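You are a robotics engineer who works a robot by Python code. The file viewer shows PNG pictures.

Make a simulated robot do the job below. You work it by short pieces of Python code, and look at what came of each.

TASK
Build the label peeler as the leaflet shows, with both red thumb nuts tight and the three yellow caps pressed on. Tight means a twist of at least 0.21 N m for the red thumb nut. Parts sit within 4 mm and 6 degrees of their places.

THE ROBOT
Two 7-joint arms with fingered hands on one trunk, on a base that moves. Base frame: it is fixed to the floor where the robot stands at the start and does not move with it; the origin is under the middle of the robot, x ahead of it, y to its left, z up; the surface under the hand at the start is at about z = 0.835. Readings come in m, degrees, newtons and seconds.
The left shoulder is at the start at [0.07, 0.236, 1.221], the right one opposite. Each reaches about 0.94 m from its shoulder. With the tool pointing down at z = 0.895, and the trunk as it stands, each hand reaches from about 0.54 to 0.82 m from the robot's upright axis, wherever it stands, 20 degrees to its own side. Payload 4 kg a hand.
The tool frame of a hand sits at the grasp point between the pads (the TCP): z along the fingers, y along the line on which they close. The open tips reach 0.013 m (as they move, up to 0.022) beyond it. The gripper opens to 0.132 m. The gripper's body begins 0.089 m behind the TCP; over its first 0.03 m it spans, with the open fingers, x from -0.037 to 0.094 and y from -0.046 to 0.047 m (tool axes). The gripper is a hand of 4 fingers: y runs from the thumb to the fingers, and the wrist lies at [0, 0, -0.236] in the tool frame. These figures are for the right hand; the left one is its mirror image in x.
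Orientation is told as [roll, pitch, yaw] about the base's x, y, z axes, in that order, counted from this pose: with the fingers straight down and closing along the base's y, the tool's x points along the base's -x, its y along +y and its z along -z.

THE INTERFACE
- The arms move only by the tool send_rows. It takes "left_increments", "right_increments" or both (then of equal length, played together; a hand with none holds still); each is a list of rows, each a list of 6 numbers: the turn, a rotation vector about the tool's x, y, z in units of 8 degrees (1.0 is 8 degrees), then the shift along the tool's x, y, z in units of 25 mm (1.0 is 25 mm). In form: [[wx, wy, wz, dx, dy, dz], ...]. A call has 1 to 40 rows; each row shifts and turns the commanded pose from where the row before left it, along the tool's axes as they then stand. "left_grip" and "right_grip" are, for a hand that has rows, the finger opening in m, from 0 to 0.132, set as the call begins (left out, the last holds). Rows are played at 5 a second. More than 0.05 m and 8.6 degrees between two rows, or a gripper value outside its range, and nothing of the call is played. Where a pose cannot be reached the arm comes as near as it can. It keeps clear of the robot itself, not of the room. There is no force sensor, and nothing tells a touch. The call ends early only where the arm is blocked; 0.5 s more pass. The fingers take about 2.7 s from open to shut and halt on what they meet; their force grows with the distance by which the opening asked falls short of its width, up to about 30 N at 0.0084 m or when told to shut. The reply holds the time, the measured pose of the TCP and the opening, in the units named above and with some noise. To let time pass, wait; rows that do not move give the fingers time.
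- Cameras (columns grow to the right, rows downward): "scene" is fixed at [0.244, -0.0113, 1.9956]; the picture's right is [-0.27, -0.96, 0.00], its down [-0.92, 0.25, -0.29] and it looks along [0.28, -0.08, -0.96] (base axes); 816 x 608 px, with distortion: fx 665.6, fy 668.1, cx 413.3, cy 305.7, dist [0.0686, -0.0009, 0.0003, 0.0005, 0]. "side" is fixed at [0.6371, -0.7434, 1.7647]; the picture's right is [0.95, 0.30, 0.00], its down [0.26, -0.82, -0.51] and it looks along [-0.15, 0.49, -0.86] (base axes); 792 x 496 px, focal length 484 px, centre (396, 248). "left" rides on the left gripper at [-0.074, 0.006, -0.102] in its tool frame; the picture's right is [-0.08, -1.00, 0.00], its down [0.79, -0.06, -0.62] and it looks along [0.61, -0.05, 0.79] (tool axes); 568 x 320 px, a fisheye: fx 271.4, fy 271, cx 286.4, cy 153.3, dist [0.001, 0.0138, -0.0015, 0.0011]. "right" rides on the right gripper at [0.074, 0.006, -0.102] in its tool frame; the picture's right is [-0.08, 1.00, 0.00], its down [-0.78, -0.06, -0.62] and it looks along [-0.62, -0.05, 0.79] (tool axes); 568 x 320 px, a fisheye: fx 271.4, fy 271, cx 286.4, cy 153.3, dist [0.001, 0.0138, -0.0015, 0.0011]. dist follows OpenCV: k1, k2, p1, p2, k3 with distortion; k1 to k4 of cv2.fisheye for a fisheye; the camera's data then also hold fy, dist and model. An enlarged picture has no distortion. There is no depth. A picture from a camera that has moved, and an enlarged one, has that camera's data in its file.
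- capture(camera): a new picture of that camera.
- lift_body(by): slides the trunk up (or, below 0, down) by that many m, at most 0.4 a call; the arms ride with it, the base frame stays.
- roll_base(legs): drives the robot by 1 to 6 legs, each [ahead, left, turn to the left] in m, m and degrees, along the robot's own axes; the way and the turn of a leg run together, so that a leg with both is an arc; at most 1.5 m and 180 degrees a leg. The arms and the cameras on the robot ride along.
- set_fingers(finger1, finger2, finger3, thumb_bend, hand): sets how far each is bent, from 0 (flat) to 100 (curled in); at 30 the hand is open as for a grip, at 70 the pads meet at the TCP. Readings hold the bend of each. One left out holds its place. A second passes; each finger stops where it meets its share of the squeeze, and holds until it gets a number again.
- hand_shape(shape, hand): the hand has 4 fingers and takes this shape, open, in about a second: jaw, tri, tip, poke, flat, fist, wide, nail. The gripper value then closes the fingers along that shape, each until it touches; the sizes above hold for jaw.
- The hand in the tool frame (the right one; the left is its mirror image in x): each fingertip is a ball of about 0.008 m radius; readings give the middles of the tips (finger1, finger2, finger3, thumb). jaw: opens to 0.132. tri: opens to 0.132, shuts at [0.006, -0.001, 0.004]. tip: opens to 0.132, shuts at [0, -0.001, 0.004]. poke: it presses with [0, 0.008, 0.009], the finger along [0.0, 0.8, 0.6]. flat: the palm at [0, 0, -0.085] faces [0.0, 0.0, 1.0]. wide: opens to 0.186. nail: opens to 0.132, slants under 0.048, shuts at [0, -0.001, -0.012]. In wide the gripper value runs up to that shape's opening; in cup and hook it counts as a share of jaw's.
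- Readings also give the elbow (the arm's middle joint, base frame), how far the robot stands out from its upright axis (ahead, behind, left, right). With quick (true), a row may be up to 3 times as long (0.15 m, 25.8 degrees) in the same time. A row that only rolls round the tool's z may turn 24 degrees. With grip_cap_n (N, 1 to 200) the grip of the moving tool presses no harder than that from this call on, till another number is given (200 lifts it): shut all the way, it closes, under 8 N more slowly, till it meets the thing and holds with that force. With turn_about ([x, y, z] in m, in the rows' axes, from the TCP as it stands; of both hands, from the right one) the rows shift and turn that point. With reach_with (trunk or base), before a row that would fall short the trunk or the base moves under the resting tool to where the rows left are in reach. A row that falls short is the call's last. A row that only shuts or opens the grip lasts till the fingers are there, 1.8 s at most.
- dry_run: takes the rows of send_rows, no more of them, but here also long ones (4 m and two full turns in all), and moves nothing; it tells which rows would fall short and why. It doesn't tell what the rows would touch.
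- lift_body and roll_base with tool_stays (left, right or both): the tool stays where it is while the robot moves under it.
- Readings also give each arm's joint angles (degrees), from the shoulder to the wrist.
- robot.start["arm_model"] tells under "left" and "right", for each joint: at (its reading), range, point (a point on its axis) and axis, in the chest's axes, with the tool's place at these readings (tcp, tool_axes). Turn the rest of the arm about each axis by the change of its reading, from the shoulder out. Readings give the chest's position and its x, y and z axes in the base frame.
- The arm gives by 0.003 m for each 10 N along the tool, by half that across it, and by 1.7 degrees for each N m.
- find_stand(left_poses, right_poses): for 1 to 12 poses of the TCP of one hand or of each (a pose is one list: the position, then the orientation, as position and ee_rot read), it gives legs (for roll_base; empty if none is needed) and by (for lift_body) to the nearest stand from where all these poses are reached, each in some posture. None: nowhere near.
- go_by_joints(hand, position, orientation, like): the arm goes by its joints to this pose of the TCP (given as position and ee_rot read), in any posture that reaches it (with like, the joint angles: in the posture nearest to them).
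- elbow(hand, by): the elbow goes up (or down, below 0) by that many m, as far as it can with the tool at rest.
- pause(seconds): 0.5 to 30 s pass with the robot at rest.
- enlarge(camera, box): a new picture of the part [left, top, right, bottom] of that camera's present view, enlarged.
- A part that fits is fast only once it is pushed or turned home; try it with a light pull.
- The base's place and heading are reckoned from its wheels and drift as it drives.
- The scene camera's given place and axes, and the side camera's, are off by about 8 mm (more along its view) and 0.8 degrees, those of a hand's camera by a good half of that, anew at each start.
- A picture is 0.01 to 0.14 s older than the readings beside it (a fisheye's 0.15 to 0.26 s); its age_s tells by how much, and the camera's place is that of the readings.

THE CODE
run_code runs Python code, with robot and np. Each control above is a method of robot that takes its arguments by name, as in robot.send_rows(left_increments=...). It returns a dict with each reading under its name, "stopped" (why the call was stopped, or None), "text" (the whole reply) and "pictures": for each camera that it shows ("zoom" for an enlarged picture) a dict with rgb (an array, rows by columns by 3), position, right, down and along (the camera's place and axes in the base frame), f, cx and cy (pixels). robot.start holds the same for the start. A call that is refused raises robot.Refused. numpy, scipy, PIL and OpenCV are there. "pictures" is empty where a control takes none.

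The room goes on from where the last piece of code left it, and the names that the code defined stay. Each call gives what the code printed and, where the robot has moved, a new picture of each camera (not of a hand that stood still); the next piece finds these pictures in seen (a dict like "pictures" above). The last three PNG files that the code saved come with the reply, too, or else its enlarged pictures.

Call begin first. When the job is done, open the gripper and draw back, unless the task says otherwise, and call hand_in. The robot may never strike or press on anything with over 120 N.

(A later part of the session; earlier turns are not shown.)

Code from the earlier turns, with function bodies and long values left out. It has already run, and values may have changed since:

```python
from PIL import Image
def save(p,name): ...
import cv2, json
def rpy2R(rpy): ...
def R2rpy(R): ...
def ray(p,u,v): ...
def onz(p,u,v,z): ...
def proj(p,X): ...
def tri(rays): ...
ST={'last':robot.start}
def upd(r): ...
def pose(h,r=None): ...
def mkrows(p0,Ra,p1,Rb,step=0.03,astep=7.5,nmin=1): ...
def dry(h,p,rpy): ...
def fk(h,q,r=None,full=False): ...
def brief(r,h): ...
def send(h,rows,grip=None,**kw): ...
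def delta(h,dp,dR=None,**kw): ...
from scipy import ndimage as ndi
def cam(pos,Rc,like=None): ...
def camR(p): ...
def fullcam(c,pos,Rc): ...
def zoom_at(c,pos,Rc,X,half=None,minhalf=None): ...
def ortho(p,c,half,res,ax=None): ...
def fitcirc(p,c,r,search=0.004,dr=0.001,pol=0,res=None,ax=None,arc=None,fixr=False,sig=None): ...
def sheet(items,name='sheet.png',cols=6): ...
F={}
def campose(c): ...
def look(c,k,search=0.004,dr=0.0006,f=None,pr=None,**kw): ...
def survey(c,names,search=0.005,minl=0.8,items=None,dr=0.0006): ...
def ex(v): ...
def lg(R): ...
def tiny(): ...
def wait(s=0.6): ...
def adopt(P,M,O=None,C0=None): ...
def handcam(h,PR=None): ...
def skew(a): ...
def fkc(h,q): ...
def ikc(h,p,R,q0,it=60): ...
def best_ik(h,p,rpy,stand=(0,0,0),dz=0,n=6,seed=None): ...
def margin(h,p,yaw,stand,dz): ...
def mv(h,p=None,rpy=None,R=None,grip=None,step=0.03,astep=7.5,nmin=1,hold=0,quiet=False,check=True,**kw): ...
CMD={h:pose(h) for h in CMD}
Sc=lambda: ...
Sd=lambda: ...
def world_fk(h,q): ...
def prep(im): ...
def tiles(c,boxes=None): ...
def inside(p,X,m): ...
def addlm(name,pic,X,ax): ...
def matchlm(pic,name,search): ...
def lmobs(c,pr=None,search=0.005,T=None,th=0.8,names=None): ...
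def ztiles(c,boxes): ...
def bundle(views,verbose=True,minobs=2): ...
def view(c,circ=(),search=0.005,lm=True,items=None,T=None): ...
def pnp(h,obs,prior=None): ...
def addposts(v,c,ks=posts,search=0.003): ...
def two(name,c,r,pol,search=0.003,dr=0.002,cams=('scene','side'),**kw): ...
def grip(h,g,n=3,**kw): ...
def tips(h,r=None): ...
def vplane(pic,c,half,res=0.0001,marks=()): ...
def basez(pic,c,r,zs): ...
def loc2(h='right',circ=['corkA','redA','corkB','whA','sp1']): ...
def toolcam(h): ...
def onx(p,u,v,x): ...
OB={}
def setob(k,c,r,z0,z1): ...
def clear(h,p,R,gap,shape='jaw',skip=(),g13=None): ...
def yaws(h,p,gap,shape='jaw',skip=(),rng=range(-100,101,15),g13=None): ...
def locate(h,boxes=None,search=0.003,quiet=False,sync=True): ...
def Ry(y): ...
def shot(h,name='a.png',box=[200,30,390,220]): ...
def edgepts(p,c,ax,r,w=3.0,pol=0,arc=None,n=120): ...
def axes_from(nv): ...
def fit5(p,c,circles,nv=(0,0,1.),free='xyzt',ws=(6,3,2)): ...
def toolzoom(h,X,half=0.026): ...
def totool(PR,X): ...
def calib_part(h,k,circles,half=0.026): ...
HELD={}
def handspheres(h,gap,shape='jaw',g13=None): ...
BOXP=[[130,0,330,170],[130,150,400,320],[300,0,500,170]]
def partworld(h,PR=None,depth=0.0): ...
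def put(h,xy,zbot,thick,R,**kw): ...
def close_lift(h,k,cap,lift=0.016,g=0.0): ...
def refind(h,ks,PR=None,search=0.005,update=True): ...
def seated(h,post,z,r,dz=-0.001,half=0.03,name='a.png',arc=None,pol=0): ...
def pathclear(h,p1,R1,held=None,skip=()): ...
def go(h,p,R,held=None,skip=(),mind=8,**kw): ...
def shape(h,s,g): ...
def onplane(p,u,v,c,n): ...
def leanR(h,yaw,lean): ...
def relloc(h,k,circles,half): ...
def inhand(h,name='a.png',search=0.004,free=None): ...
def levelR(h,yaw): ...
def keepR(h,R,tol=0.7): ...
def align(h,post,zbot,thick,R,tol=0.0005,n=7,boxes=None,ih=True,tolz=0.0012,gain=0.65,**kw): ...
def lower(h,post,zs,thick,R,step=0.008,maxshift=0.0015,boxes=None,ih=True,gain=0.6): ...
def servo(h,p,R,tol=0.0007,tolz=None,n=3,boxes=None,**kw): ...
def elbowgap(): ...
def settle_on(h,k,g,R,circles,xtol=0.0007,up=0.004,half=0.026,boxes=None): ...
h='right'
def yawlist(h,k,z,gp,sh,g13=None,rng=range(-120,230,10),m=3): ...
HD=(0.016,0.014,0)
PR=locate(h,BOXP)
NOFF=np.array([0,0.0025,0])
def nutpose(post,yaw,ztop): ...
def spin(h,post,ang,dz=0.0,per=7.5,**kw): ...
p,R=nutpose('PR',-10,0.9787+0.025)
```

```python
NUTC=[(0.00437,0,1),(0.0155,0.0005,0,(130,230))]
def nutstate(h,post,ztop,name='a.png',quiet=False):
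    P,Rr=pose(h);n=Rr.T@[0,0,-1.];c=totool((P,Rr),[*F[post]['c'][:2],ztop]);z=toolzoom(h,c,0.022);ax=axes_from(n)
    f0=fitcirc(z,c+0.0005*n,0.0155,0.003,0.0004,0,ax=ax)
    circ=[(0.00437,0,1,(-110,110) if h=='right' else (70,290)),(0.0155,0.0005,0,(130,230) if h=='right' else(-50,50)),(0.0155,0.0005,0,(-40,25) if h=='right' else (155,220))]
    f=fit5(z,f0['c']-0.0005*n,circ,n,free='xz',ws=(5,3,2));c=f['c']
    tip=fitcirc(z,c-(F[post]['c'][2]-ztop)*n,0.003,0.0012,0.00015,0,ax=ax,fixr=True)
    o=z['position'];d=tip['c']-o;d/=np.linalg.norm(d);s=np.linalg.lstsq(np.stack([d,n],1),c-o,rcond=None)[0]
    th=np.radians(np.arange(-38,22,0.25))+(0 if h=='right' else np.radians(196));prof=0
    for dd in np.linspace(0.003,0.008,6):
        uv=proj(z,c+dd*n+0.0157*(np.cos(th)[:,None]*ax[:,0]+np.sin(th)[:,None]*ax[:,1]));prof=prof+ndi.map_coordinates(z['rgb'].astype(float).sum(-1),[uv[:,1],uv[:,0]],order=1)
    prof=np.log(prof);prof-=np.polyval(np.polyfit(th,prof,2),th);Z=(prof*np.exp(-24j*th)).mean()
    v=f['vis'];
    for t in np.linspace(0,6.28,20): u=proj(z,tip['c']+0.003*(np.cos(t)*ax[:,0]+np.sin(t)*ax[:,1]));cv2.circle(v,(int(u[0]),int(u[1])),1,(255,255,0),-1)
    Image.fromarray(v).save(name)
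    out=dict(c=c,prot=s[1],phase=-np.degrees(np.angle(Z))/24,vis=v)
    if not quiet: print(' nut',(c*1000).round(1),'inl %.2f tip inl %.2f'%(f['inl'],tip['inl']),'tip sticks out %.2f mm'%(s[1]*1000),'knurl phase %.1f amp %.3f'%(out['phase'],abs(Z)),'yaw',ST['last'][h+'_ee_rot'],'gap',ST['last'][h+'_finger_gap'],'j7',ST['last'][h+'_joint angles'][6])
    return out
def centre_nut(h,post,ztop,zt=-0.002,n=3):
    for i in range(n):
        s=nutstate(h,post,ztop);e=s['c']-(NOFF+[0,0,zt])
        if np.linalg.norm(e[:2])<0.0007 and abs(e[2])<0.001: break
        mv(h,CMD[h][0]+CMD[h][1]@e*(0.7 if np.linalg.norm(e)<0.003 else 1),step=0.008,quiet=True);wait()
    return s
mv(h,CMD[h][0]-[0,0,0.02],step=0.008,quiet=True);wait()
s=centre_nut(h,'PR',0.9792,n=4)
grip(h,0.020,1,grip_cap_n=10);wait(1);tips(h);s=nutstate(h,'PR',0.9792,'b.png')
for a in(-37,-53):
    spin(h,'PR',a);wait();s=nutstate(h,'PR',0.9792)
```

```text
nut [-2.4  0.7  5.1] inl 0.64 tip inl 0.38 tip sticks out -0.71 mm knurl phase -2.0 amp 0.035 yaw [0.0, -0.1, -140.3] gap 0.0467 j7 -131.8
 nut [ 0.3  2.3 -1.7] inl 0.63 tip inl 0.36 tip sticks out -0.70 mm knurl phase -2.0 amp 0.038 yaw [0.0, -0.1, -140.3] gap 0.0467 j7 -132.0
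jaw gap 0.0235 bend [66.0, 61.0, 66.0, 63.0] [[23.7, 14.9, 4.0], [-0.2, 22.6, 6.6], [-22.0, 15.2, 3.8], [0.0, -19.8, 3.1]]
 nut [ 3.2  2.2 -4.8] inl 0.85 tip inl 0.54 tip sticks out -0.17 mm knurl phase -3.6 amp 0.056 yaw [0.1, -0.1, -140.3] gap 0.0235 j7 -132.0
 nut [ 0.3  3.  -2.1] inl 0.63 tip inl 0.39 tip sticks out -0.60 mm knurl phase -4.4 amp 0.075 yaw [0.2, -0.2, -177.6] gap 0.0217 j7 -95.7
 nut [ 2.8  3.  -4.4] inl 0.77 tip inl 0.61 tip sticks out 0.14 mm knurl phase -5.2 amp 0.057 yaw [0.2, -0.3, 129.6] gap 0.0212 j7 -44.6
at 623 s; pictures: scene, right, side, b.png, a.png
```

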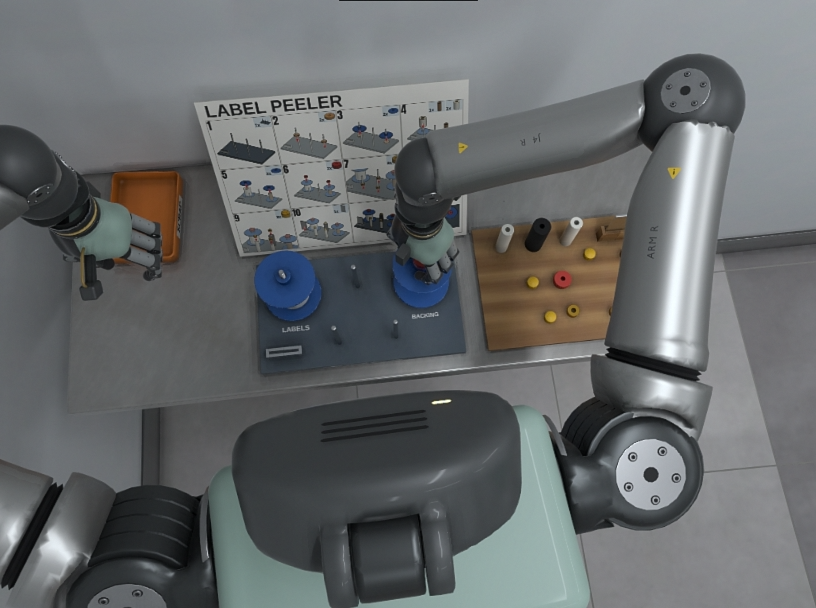

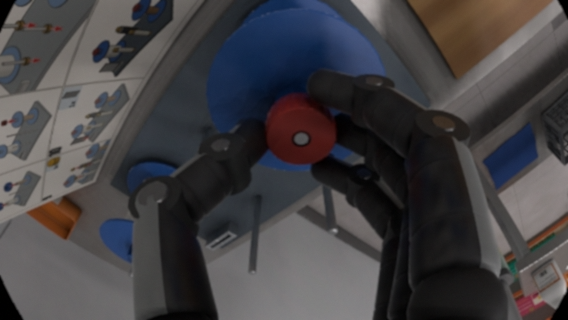

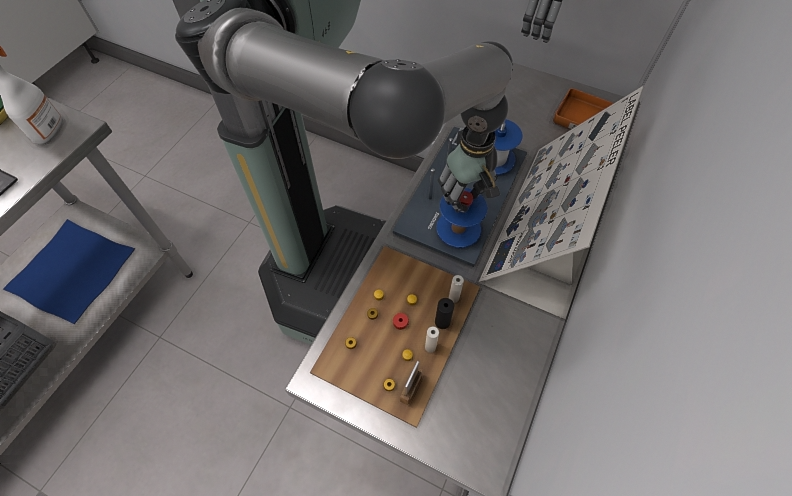

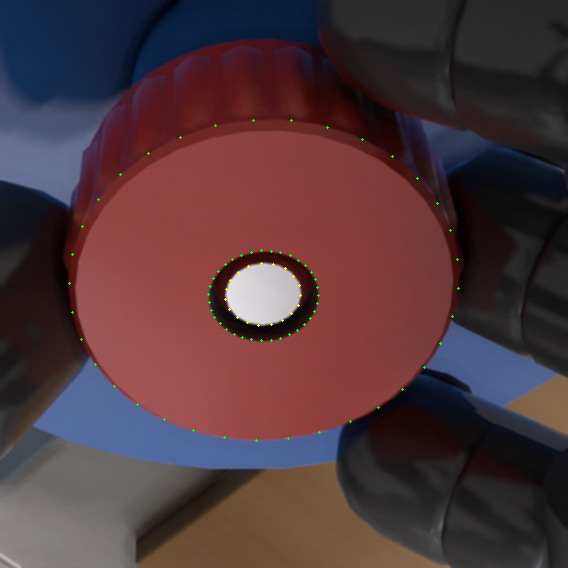

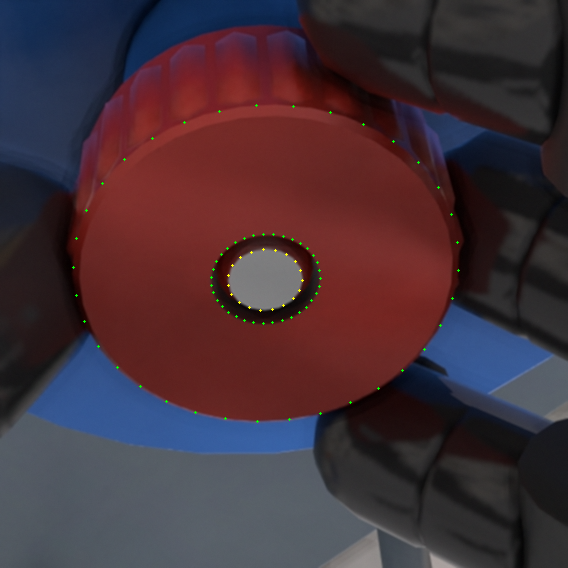

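```python
def nutstate(h,post,ztop,name='a.png',quiet=False):
    P,Rr=pose(h);n=Rr.T@[0,0,-1.];X=F[post]['c'];ct=totool((P,Rr),X);z=toolzoom(h,ct+0.002*n,0.022);ax=axes_from(n)
    tip=fitcirc(z,ct,0.0029,0.003,0.0002,0,ax=ax)
    c0=tip['c']+(X[2]-ztop)*n
    near=(-100,100) if h=='right' else(80,280)
    f0=fitcirc(z,c0,0.00437,0.0009,0.0001,1,ax=ax,arc=near,fixr=True)
    f=fit5(z,f0['c'],[(0.00437,0,1,near)],n,free='x',ws=(2,2))
    o=z['position'];d=f['c']-o;d/=np.linalg.norm(d);s=np.linalg.lstsq(np.stack([d,-n],1),tip['c']-o,rcond=None)[0];prot=s[1];c=tip['c']+prot*n
    th=np.radians(np.arange(-40,20,0.25))+(0 if h=='right' else np.radians(200));prof=0
    for dd in np.linspace(0.003,0.008,6):
        uv=proj(z,c+dd*n+0.0157*(np.cos(th)[:,None]*ax[:,0]+np.sin(th)[:,None]*ax[:,1]));prof=prof+ndi.map_coordinates(z['rgb'].astype(float).sum(-1),[uv[:,1],uv[:,0]],order=1)
    prof=np.log(prof);prof-=np.polyval(np.polyfit(th,prof,2),th);Z=(prof*np.exp(-24j*th)).mean();v=f['vis']
    for t in np.linspace(0,6.28,20): u=proj(z,tip['c']+tip['r']*(np.cos(t)*ax[:,0]+np.sin(t)*ax[:,1]));cv2.circle(v,(int(u[0]),int(u[1])),1,(255,255,0),-1)
    Image.fromarray(v).save(name)
    out=dict(c=c,prot=prot,phase=-np.degrees(np.angle(Z))/24,vis=v,ok=tip['inl']>0.5 and f['inl']>0.5)
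    if not quiet: print(' nut',(c*1000).round(1),'inl %.2f %.2f'%(f['inl'],tip['inl']),'out %.2f mm'%(prot*1000),'phase %.1f amp %.3f'%(out['phase'],abs(Z)),'rpy',ST['last'][h+'_ee_rot'],'gap',ST['last'][h+'_finger_gap'],'j7',ST['last'][h+'_joint angles'][6])
    return out
NZ={'PR':0.9790}
def stroke(h,post,angs,recentre=True):
    s0=nutstate(h,post,NZ[post]);vs=[]
    for a in angs:
        e=(s0['c']-NOFF)*[1,1,0] if s0['ok'] else np.zeros(3)
        if recentre and 0.001<np.linalg.norm(e)<0.004: mv(h,CMD[h][0]+CMD[h][1]@e*0.6,quiet=True)
        spin(h,post,a,dz=a/360*0.00125);wait();NZ[post]+=a/360*0.00125;s=nutstate(h,post,NZ[post]);vs.append((str(a),cv2.resize(s['vis'],(200,200))))
        if s['ok']: NZ[post]=F[post]['c'][2]-s['prot']
        dp=(s['phase']-s0['phase']+7.5)%15-7.5;s0=s
        if abs(dp)>3: print('SLIP?',dp);sheet(vs);return False
    sheet(vs);return True
ok=stroke(h,'PR',[-67,-67,-52])
```

```text
nut [ 3.3  2.9 -5.3] inl 0.92 1.00 out -0.14 mm phase -5.4 amp 0.056 rpy [0.2, -0.3, 129.6] gap 0.0212 j7 -44.6
 nut [-0.3  2.1 -4.2] inl 1.00 0.85 out 0.15 mm phase -2.7 amp 0.028 rpy [0.3, 0.2, 62.8] gap 0.0221 j7 20.1
 nut [-0.   2.7 -5. ] inl 1.00 0.88 out 0.33 mm phase -4.8 amp 0.056 rpy [0.2, 0.1, -4.1] gap 0.0211 j7 86.5
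 nut [-0.1  2.5 -4.4] inl 1.00 0.94 out 0.56 mm phase -5.0 amp 0.063 rpy [0.2, -0.1, -56.0] gap 0.0218 j7 139.0
at 632 s; pictures: scene, right, side, a.png, sheet.png
```

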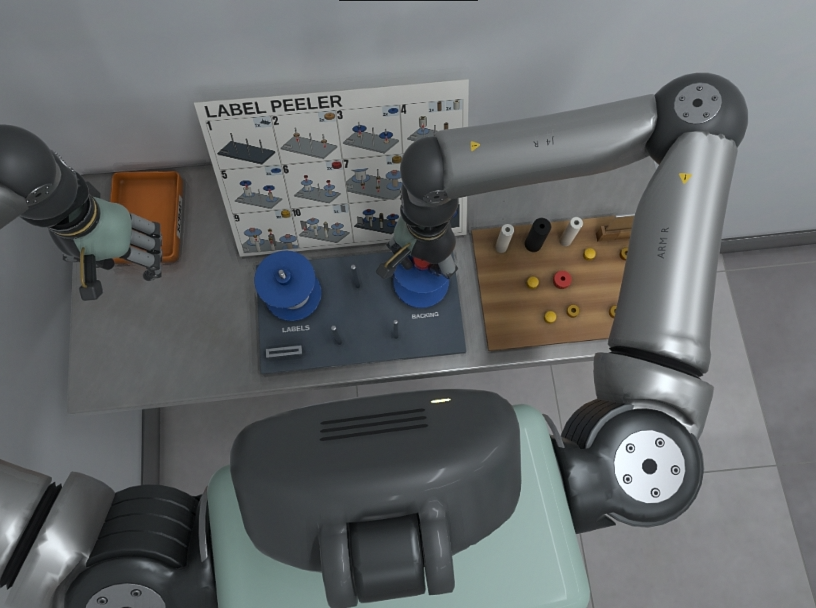

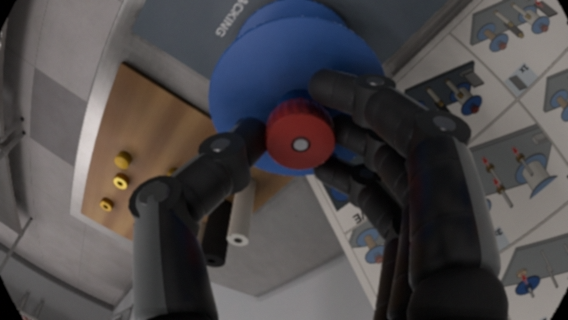

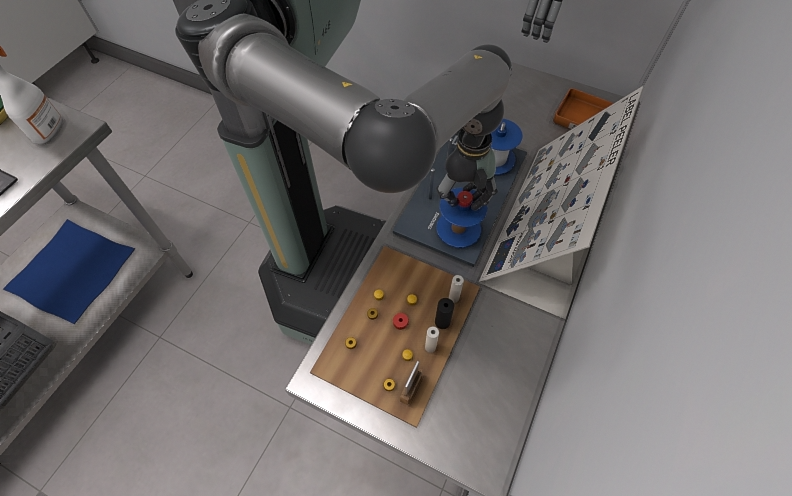

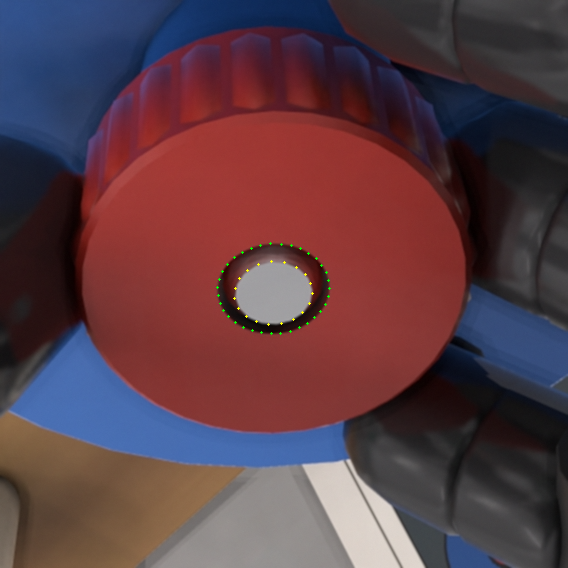

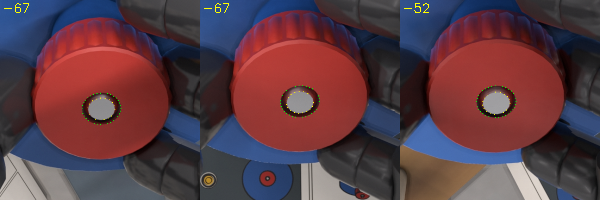

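```python
def regrip(h,post,back,cap=10,zt=-0.003,g=0.020):
    grip(h,0.048,1);wait(0.8)
    s=nutstate(h,post,NZ[post],quiet=True);e=(s['c']-NOFF)*[1,1,0]
    mv(h,CMD[h][0]+CMD[h][1]@e+[0,0,0.002],quiet=True);wait()
    P,Rr=pose(h);CMD[h]=(P,Rr);y=R2rpy(Rr)[2]
    if np.abs(R2rpy(Rr)[:2]).max()>0.4: mv(h,R=Ry(y),quiet=True)
    CMD[h]=(np.array([*F[post]['c'][:2],CMD[h][0][2]])-CMD[h][1]@NOFF,CMD[h][1])
    spin(h,post,back);wait()
    s=centre_nut(h,post,NZ[post],zt,n=4)
    CMD[h]=(np.array([*F[post]['c'][:2],CMD[h][0][2]])-CMD[h][1]@(s['c']*[1,1,0]),CMD[h][1])
    grip(h,g,1,grip_cap_n=cap);wait(1)
for i in range(2):
    regrip(h,'PR',275)
    ok=stroke(h,'PR',[-67,-67,-67,-74])
    if not ok: break
```

```text
nut [ 0.2  2.8 -2.5] inl 1.00 1.00 out 0.51 mm phase 2.3 amp 0.025 rpy [-0.1, -0.2, -141.3] gap 0.0479 j7 -130.7
 nut [ 0.1  3.  -2.3] inl 1.00 1.00 out 0.53 mm phase 0.5 amp 0.036 rpy [-0.1, -0.2, -141.3] gap 0.0241 j7 -130.6
 nut [-0.6  2.6 -1.1] inl 1.00 0.82 out 0.82 mm phase -0.6 amp 0.036 rpy [0.0, -0.5, 152.0] gap 0.0221 j7 -66.6
 nut [-0.7  2.6 -1.5] inl 1.00 0.81 out 1.08 mm phase -1.2 amp 0.027 rpy [0.2, -0.1, 84.6] gap 0.0222 j7 -1.2
 nut [ 0.   2.9 -0.9] inl 0.93 0.83 out 1.29 mm phase -3.0 amp 0.043 rpy [0.1, 0.0, 17.9] gap 0.0221 j7 64.5
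 nut [-0.2  2.5 -1. ] inl 0.93 0.92 out 1.54 mm phase -3.4 amp 0.064 rpy [0.1, 0.3, -56.2] gap 0.0221 j7 139.3
 nut [-0.1  0.5  0.2] inl 1.00 1.00 out 1.52 mm phase 4.2 amp 0.025 rpy [0.1, 0.1, -141.4] gap 0.0487 j7 -131.1
 nut [ 0.6  2.4 -4.3] inl 0.86 1.00 out 1.36 mm phase 4.3 amp 0.026 rpy [0.1, 0.1, -141.4] gap 0.0487 j7 -130.8
 nut [-0.6  2.5 -1.1] inl 1.00 1.00 out 1.51 mm phase 4.4 amp 0.024 rpy [0.1, 0.1, -141.4] gap 0.0487 j7 -130.8
 nut [-1.   2.6 -1.3] inl 1.00 1.00 out 1.57 mm phase 4.3 amp 0.028 rpy [0.1, 0.1, -141.4] gap 0.0487 j7 -130.8
 nut [ 0.6  3.5 -2.9] inl 1.00 0.99 out 1.45 mm phase 2.8 amp 0.040 rpy [0.2, 0.1, -141.4] gap 0.0231 j7 -130.6
 nut [ 0.2  2.2 -3.2] inl 0.93 0.76 out 1.69 mm phase 1.1 amp 0.034 rpy [-0.2, 0.6, 151.7] gap 0.0228 j7 -66.2
 nut [ 0.1  2.  -3.5] inl 0.58 0.78 out 1.89 mm phase 1.7 amp 0.020 rpy [-0.2, 0.5, 84.7] gap 0.023 j7 -0.9
 nut [-1.7  3.  -3. ] inl 0.68 0.83 out 2.15 mm phase -3.8 amp 0.041 rpy [-0.1, 0.0, 17.5] gap 0.0227 j7 65.5
SLIP? -5.555842315599092
at 685 s; pictures: scene, right, side, a.png, sheet.png
```

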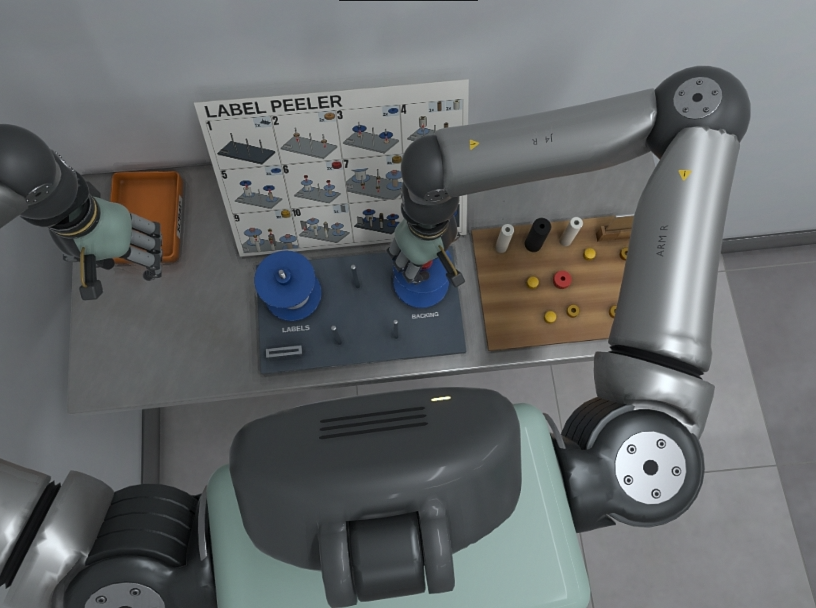

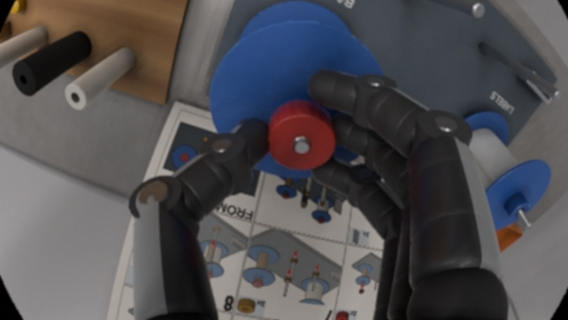

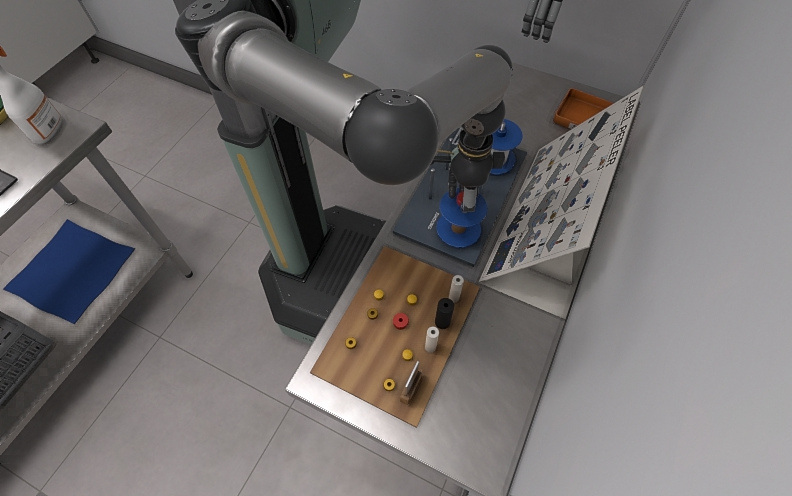

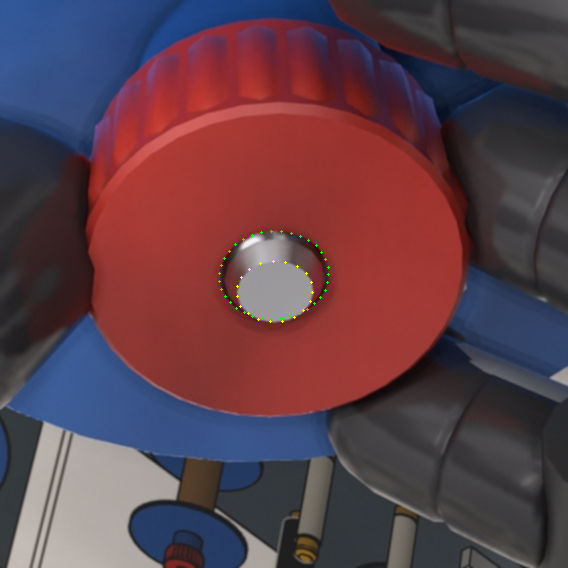

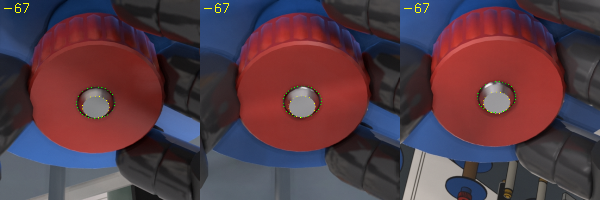

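```python
def stroke(h,post,angs,recentre=True):
    s0=nutstate(h,post,NZ[post]);vs=[]
    for a in angs:
        e=(s0['c']-NOFF)*[1,1,0] if s0['ok'] else np.zeros(3)
        if recentre and 0.001<np.linalg.norm(e)<0.004: mv(h,CMD[h][0]+CMD[h][1]@e*0.6,quiet=True)
        spin(h,post,a,dz=a/360*0.00125);wait();NZ[post]+=a/360*0.00125;s=nutstate(h,post,NZ[post]);vs.append((str(a),cv2.resize(s['vis'],(200,200))))
        if s['ok']: NZ[post]=F[post]['c'][2]-s['prot']
        dp=(s['phase']-s0['phase']+7.5)%15-7.5;adv=(s['prot']-s0['prot'])/(-a/360*0.00125);s0=s
        if (abs(dp)>3 and adv<0.6) or adv<0.2: print('STALL?',dp,adv);sheet(vs);return False
    sheet(vs);return True
ok=stroke(h,'PR',[-74])
if ok:
    regrip(h,'PR',275)
    ok=stroke(h,'PR',[-67,-67,-67,-74])
```

```text
nut [-1.7  3.  -3. ] inl 0.71 0.85 out 2.15 mm phase -3.8 amp 0.041 rpy [-0.1, 0.0, 17.5] gap 0.0227 j7 65.5
 nut [-1.   3.8 -3.2] inl 0.72 0.93 out 2.49 mm phase -4.3 amp 0.064 rpy [0.0, 0.2, -56.0] gap 0.0226 j7 138.8
 nut [-0.6  0.3 -2.2] inl 1.00 1.00 out 2.35 mm phase 3.1 amp 0.027 rpy [0.2, 0.0, -141.1] gap 0.0481 j7 -131.4
 nut [-0.8  2.1 -0.6] inl 0.99 1.00 out 2.55 mm phase 3.2 amp 0.029 rpy [0.2, 0.0, -141.1] gap 0.0481 j7 -131.1
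 nut [ 1.   2.1 -4.7] inl 0.88 1.00 out 2.32 mm phase 3.1 amp 0.026 rpy [0.2, 0.0, -141.1] gap 0.0481 j7 -131.1
 nut [ 1.3  2.9 -4.1] inl 0.97 1.00 out 2.34 mm phase 3.2 amp 0.026 rpy [0.2, 0.0, -141.1] gap 0.0481 j7 -130.9
 nut [ 0.4  3.2 -2. ] inl 1.00 1.00 out 2.37 mm phase 2.2 amp 0.055 rpy [0.3, 0.0, -141.2] gap 0.0216 j7 -130.8
 nut [-0.5  2.3 -0.2] inl 0.82 0.88 out 2.73 mm phase -2.0 amp 0.036 rpy [0.3, 0.3, 151.9] gap 0.0217 j7 -66.2
 nut [-0.2  2.8  0.5] inl 0.94 0.79 out 3.01 mm phase -3.4 amp 0.032 rpy [0.0, 0.2, 84.7] gap 0.022 j7 -1.2
 nut [ 1.3  2.  -0.6] inl 0.73 0.83 out 3.15 mm phase 7.0 amp 0.043 rpy [-0.2, 0.4, 17.9] gap 0.0209 j7 64.0
 nut [ 1.2  1.8 -1.2] inl 0.53 0.93 out 3.25 mm phase 6.7 amp 0.066 rpy [0.0, 0.2, -56.2] gap 0.022 j7 139.2
at 720 s; pictures: scene, right, side, a.png, sheet.png
```

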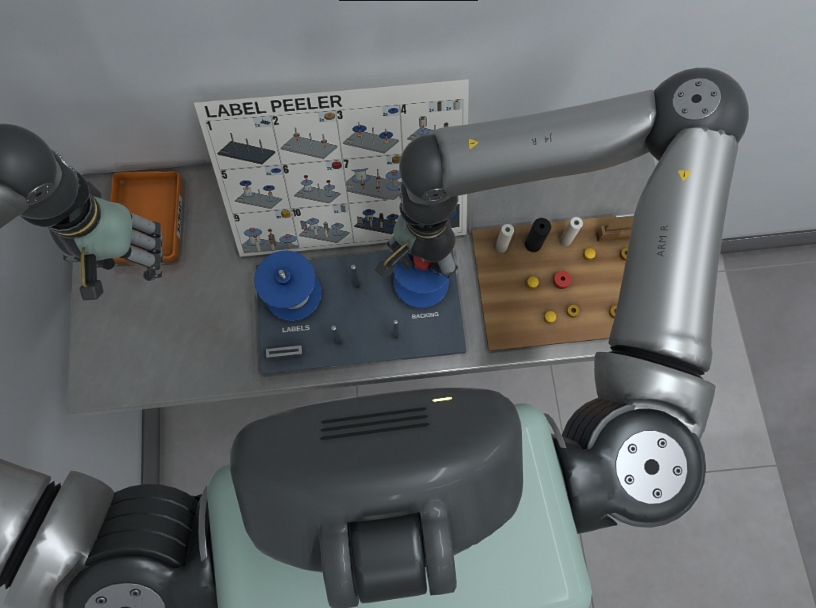

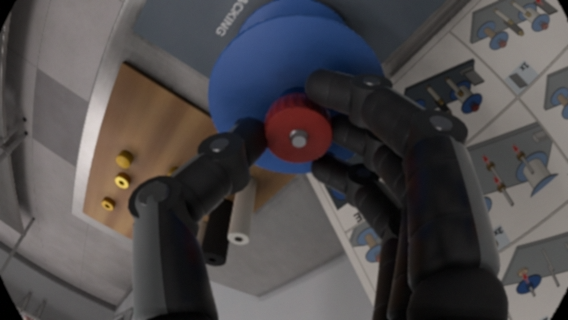

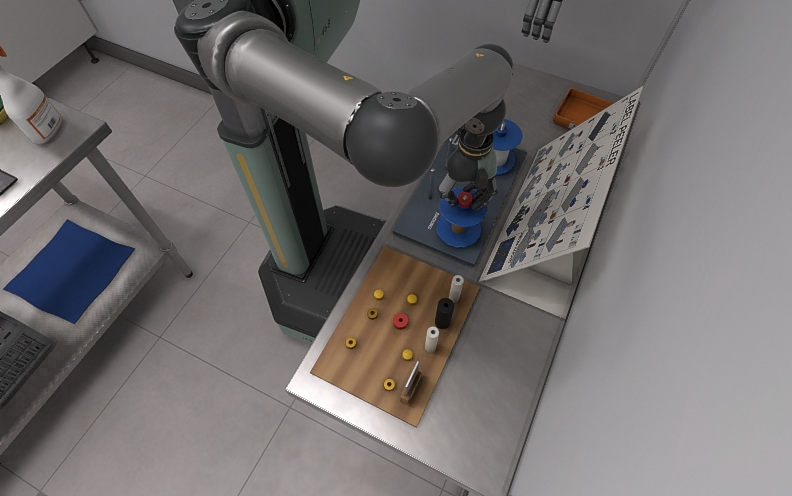

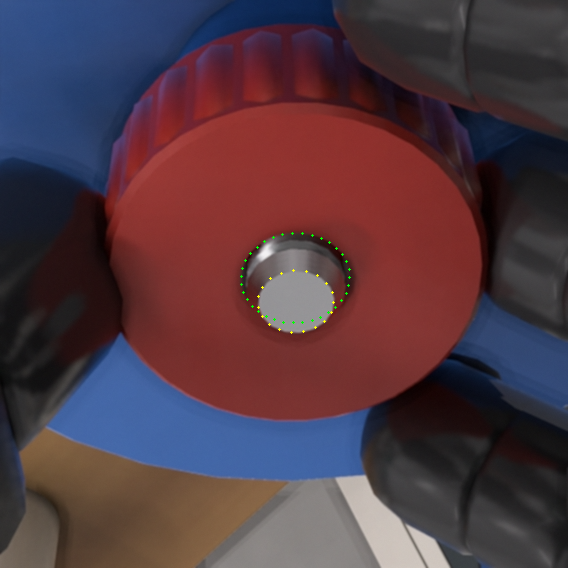

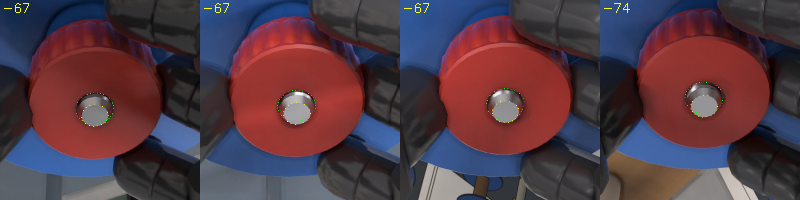

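```python
regrip(h,'PR',275)
ok=stroke(h,'PR',[-52,-52,-52,-52,-67])
```

```text
nut [0.6 2.6 2.2] inl 0.78 1.00 out 3.41 mm phase -0.9 amp 0.026 rpy [-0.1, 0.2, -141.3] gap 0.0482 j7 -131.3
 nut [-0.2  2.5 -3. ] inl 0.76 1.00 out 3.35 mm phase -1.1 amp 0.028 rpy [-0.1, 0.2, -141.3] gap 0.0482 j7 -131.5
 nut [-0.4  2.5 -2.9] inl 0.74 1.00 out 3.34 mm phase -2.6 amp 0.044 rpy [0.0, 0.2, -141.3] gap 0.0252 j7 -131.4
 nut [ 0.3  2.1 -3.5] inl 0.42 1.00 out 3.93 mm phase -3.3 amp 0.033 rpy [0.1, 0.3, 166.7] gap 0.0247 j7 -81.3
 nut [-1.   2.  -1.7] inl 0.38 0.82 out 4.34 mm phase -2.6 amp 0.037 rpy [-0.1, 0.1, 114.5] gap 0.0247 j7 -30.5
 nut [-1.3  2.2 -1.8] inl 0.60 0.89 out 4.06 mm phase -3.0 amp 0.034 rpy [0.2, 0.5, 62.8] gap 0.023 j7 19.7
STALL? -0.37142260753592815 -1.519363600195789
at 743 s; pictures: scene, right, side, a.png, sheet.png
```

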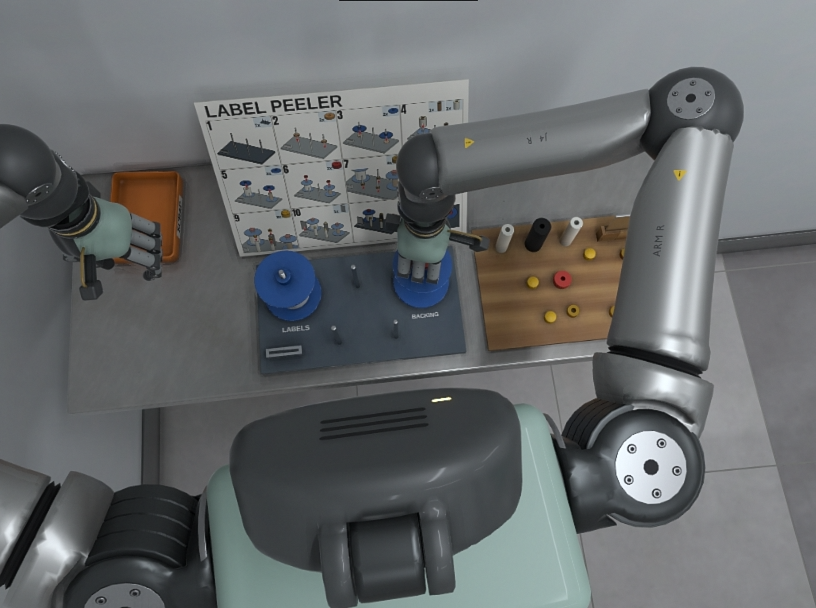

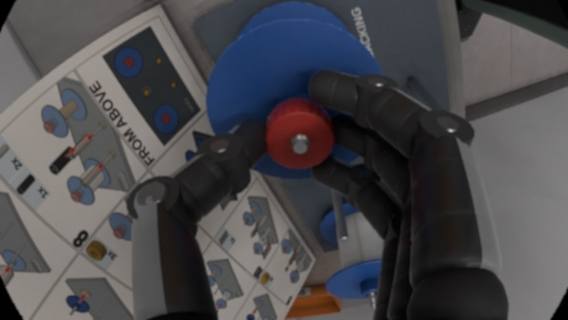

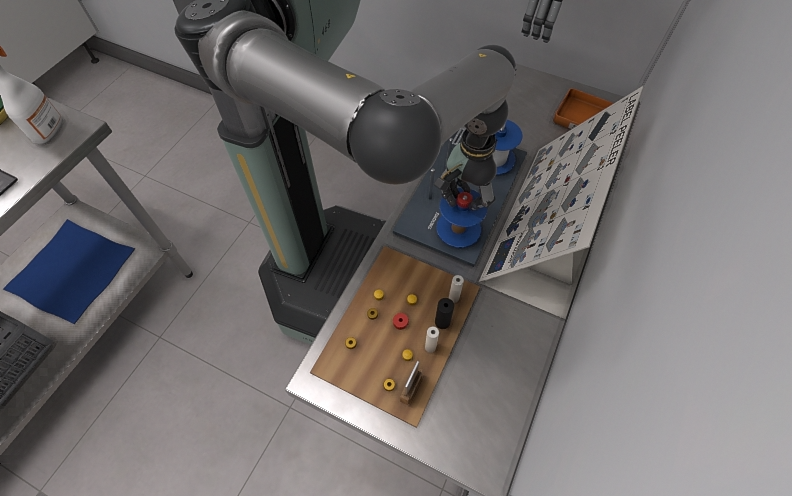

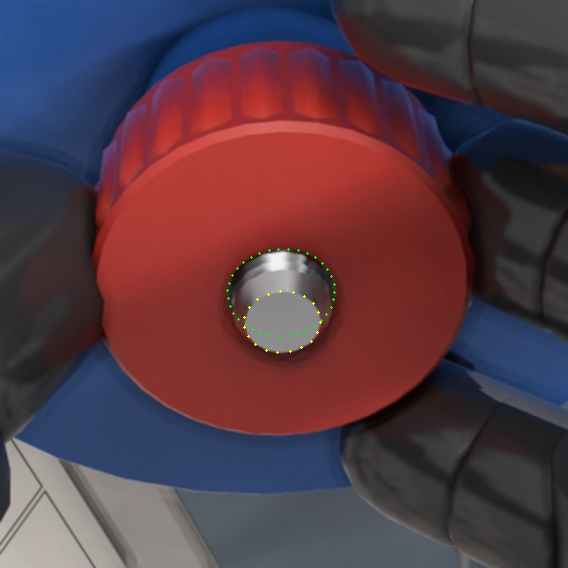

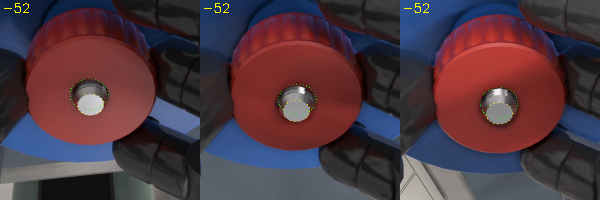

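```python
def creep(h,post,n,a=-22.0,thr=2.8):
    s0=nutstate(h,post,NZ[post]);vs=[]
    for i in range(n):
        spin(h,post,a,per=5.6);wait();s=nutstate(h,post,NZ[post]);vs.append((str(i),cv2.resize(s['vis'],(200,200))))
        dp=(s['phase']-s0['phase']+7.5)%15-7.5;s0=s
        if abs(dp)>thr: print('SLIP',dp);sheet(vs);return False
    sheet(vs);return True
NZ['PR']=F['PR']['c'][2]-0.0041
ok=creep(h,'PR',5)
```

```text
nut [-1.3  2.2 -1.7] inl 0.69 0.89 out 4.08 mm phase -3.0 amp 0.033 rpy [0.2, 0.5, 62.8] gap 0.023 j7 19.7
 nut [-0.7  2.7 -2.5] inl 0.77 0.86 out 4.04 mm phase -4.4 amp 0.033 rpy [0.0, 0.4, 41.0] gap 0.0225 j7 41.1
 nut [-1.3  2.3 -2. ] inl 0.72 0.89 out 4.13 mm phase -5.0 amp 0.043 rpy [-0.4, 0.2, 19.0] gap 0.0224 j7 63.9
 nut [-0.4  2.6 -3.1] inl 0.68 0.86 out 4.09 mm phase -5.6 amp 0.054 rpy [-0.1, 0.4, -3.1] gap 0.0226 j7 85.3
 nut [-0.1  2.6 -2.6] inl 0.59 0.86 out 4.10 mm phase -5.9 amp 0.064 rpy [-0.4, 0.2, -25.1] gap 0.0226 j7 108.0
 nut [ 0.1  2.1 -2.8] inl 0.63 0.93 out 4.17 mm phase -6.1 amp 0.066 rpy [-0.1, 0.1, -47.1] gap 0.0224 j7 129.4
at 751 s; pictures: scene, right, side, a.png, sheet.png
```

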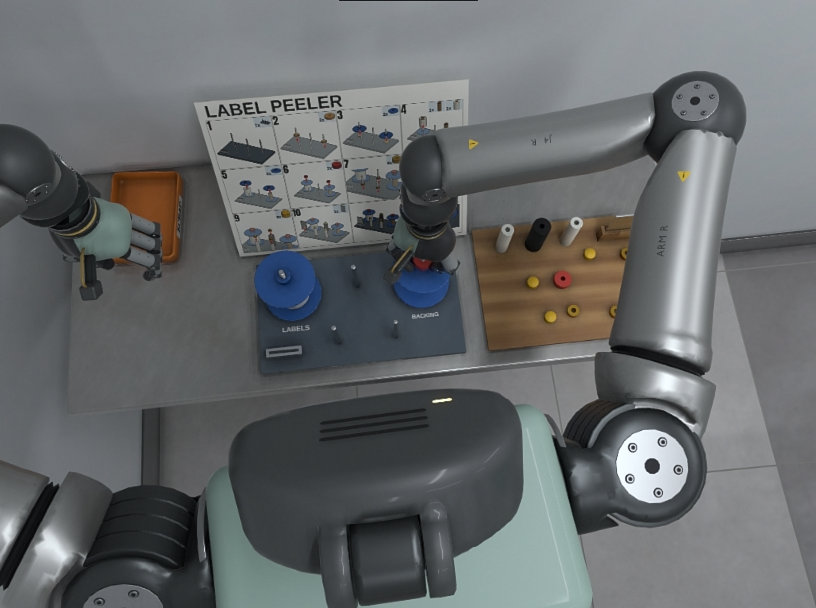

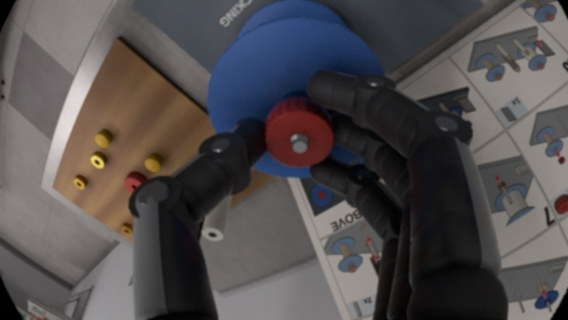

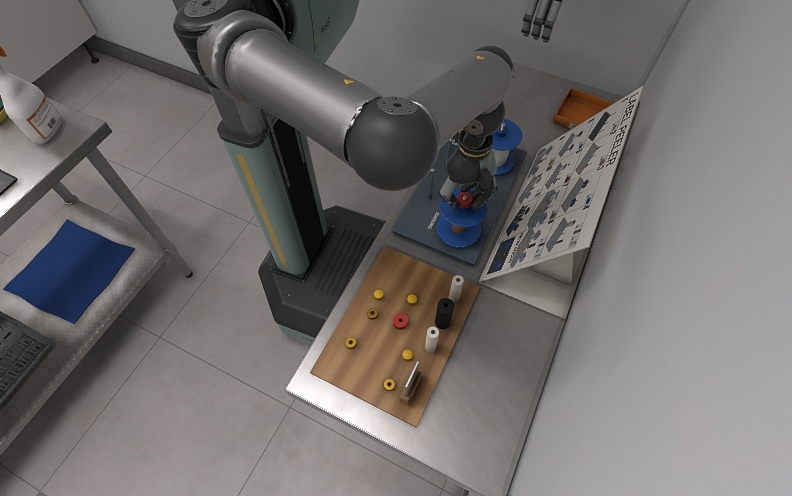

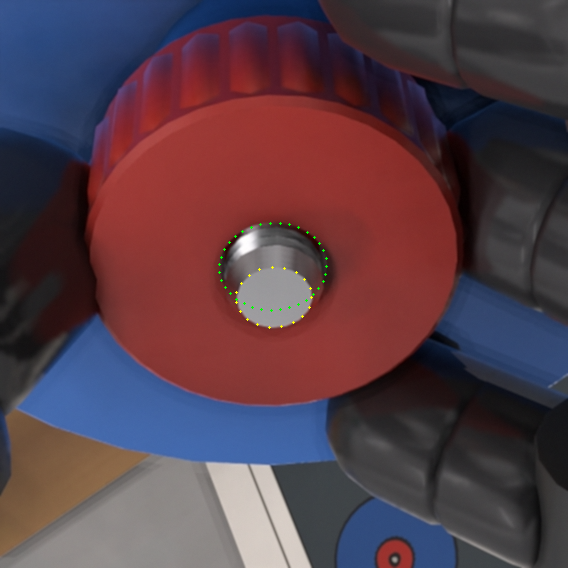

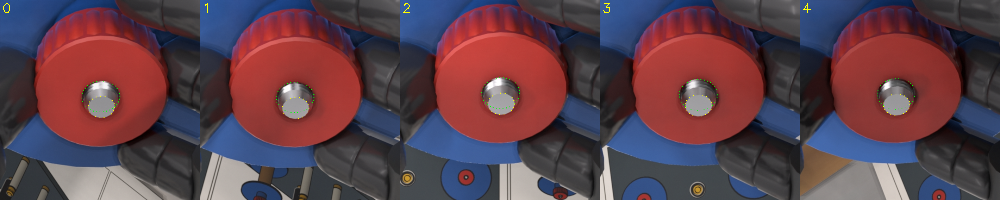

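```python
regrip(h,'PR',160)
ok=creep(h,'PR',7)
```

```text
nut [-1.2  0.6 -0.1] inl 0.50 0.79 out 4.55 mm phase -7.4 amp 0.036 rpy [0.1, -0.1, 112.8] gap 0.0483 j7 -27.1
 nut [ 0.7  2.6 -2.9] inl 0.47 0.79 out 4.59 mm phase -7.4 amp 0.036 rpy [0.1, -0.1, 112.8] gap 0.0483 j7 -27.1
 nut [ 0.7  2.7 -2.9] inl 0.49 0.79 out 4.58 mm phase -7.4 amp 0.038 rpy [0.1, -0.1, 112.8] gap 0.0483 j7 -27.1
 nut [-0.9  2.8 -3.4] inl 0.46 0.79 out 4.65 mm phase 7.4 amp 0.036 rpy [0.1, -0.1, 112.8] gap 0.0483 j7 -27.3
 nut [-0.2  3.4 -2.5] inl 0.49 0.81 out 4.62 mm phase 6.4 amp 0.037 rpy [0.2, -0.1, 112.8] gap 0.0251 j7 -27.2
 nut [ 0.6  2.9 -4. ] inl 0.58 0.83 out 4.28 mm phase 3.3 amp 0.023 rpy [0.1, 0.2, 91.0] gap 0.0251 j7 -5.6
SLIP -3.0449585160453
at 769 s; pictures: scene, right, side, a.png, sheet.png
```

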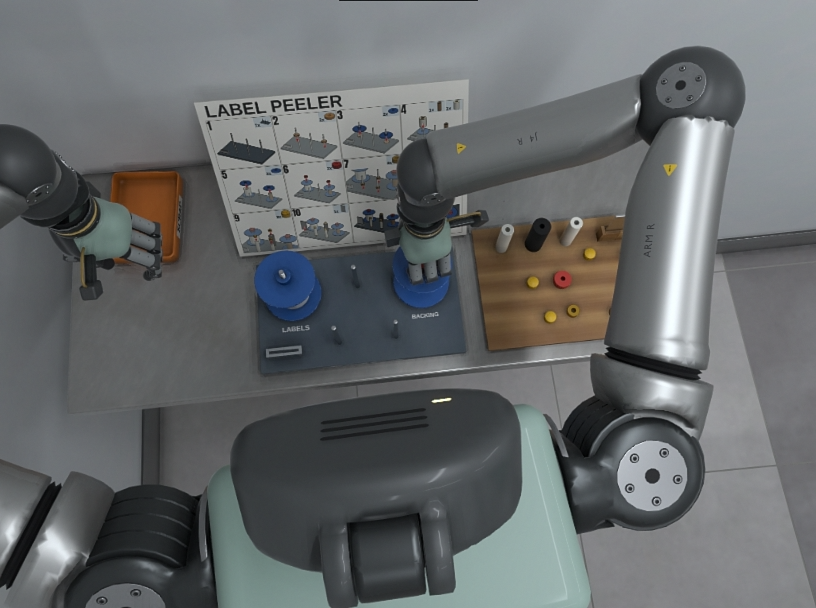

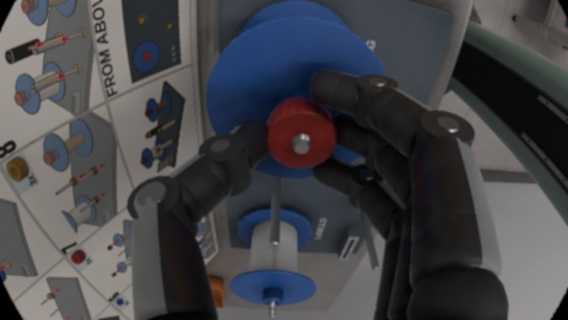

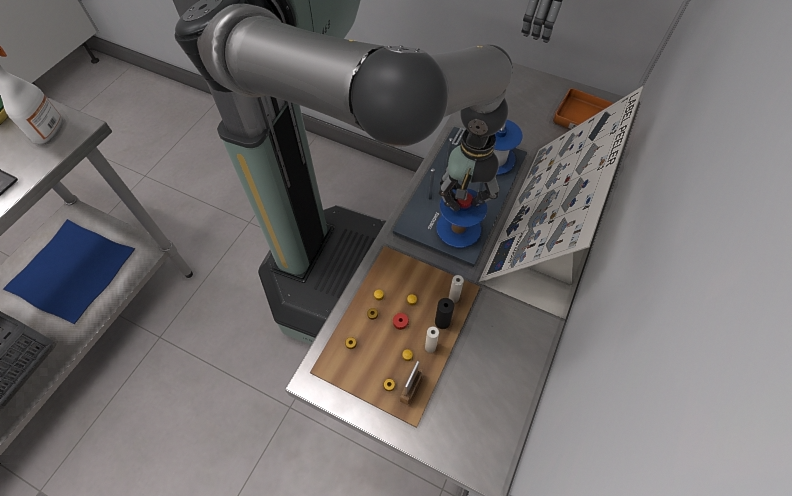

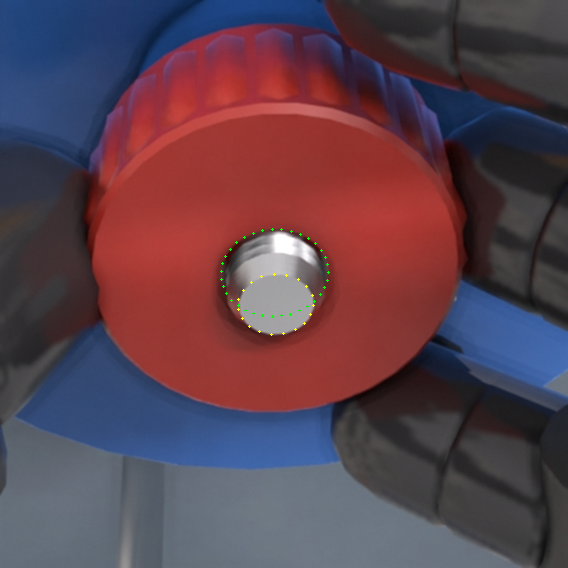

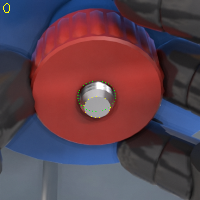

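```python
ok=creep(h,'PR',6,a=-5.0,thr=9)
```

```text
nut [ 0.6  2.9 -3.9] inl 0.46 0.83 out 4.45 mm phase 3.4 amp 0.022 rpy [0.1, 0.2, 91.0] gap 0.0251 j7 -5.6
 nut [ 0.5  2.9 -3.9] inl 0.52 0.89 out 4.45 mm phase 3.4 amp 0.023 rpy [0.1, 0.0, 85.7] gap 0.0251 j7 -1.0
 nut [-0.1  3.  -3.2] inl 0.47 0.92 out 4.62 mm phase 3.2 amp 0.026 rpy [0.2, 0.1, 80.7] gap 0.0251 j7 3.9
 nut [ 0.1  2.6 -3.3] inl 0.49 0.90 out 4.68 mm phase 3.4 amp 0.025 rpy [0.0, -0.2, 75.7] gap 0.0251 j7 8.7
 nut [-0.2  2.4 -3. ] inl 0.41 0.88 out 4.70 mm phase 3.4 amp 0.026 rpy [0.0, -0.1, 71.0] gap 0.0252 j7 13.4
 nut [-0.2  2.2 -2.9] inl 0.47 0.89 out 4.63 mm phase 3.0 amp 0.026 rpy [0.0, -0.1, 65.9] gap 0.0251 j7 18.5
 nut [-0.2  2.1 -2.8] inl 0.43 0.86 out 4.42 mm phase 1.2 amp 0.025 rpy [-0.1, 0.2, 60.9] gap 0.0251 j7 23.7
at 775 s; pictures: scene, right, side, a.png, sheet.png
```

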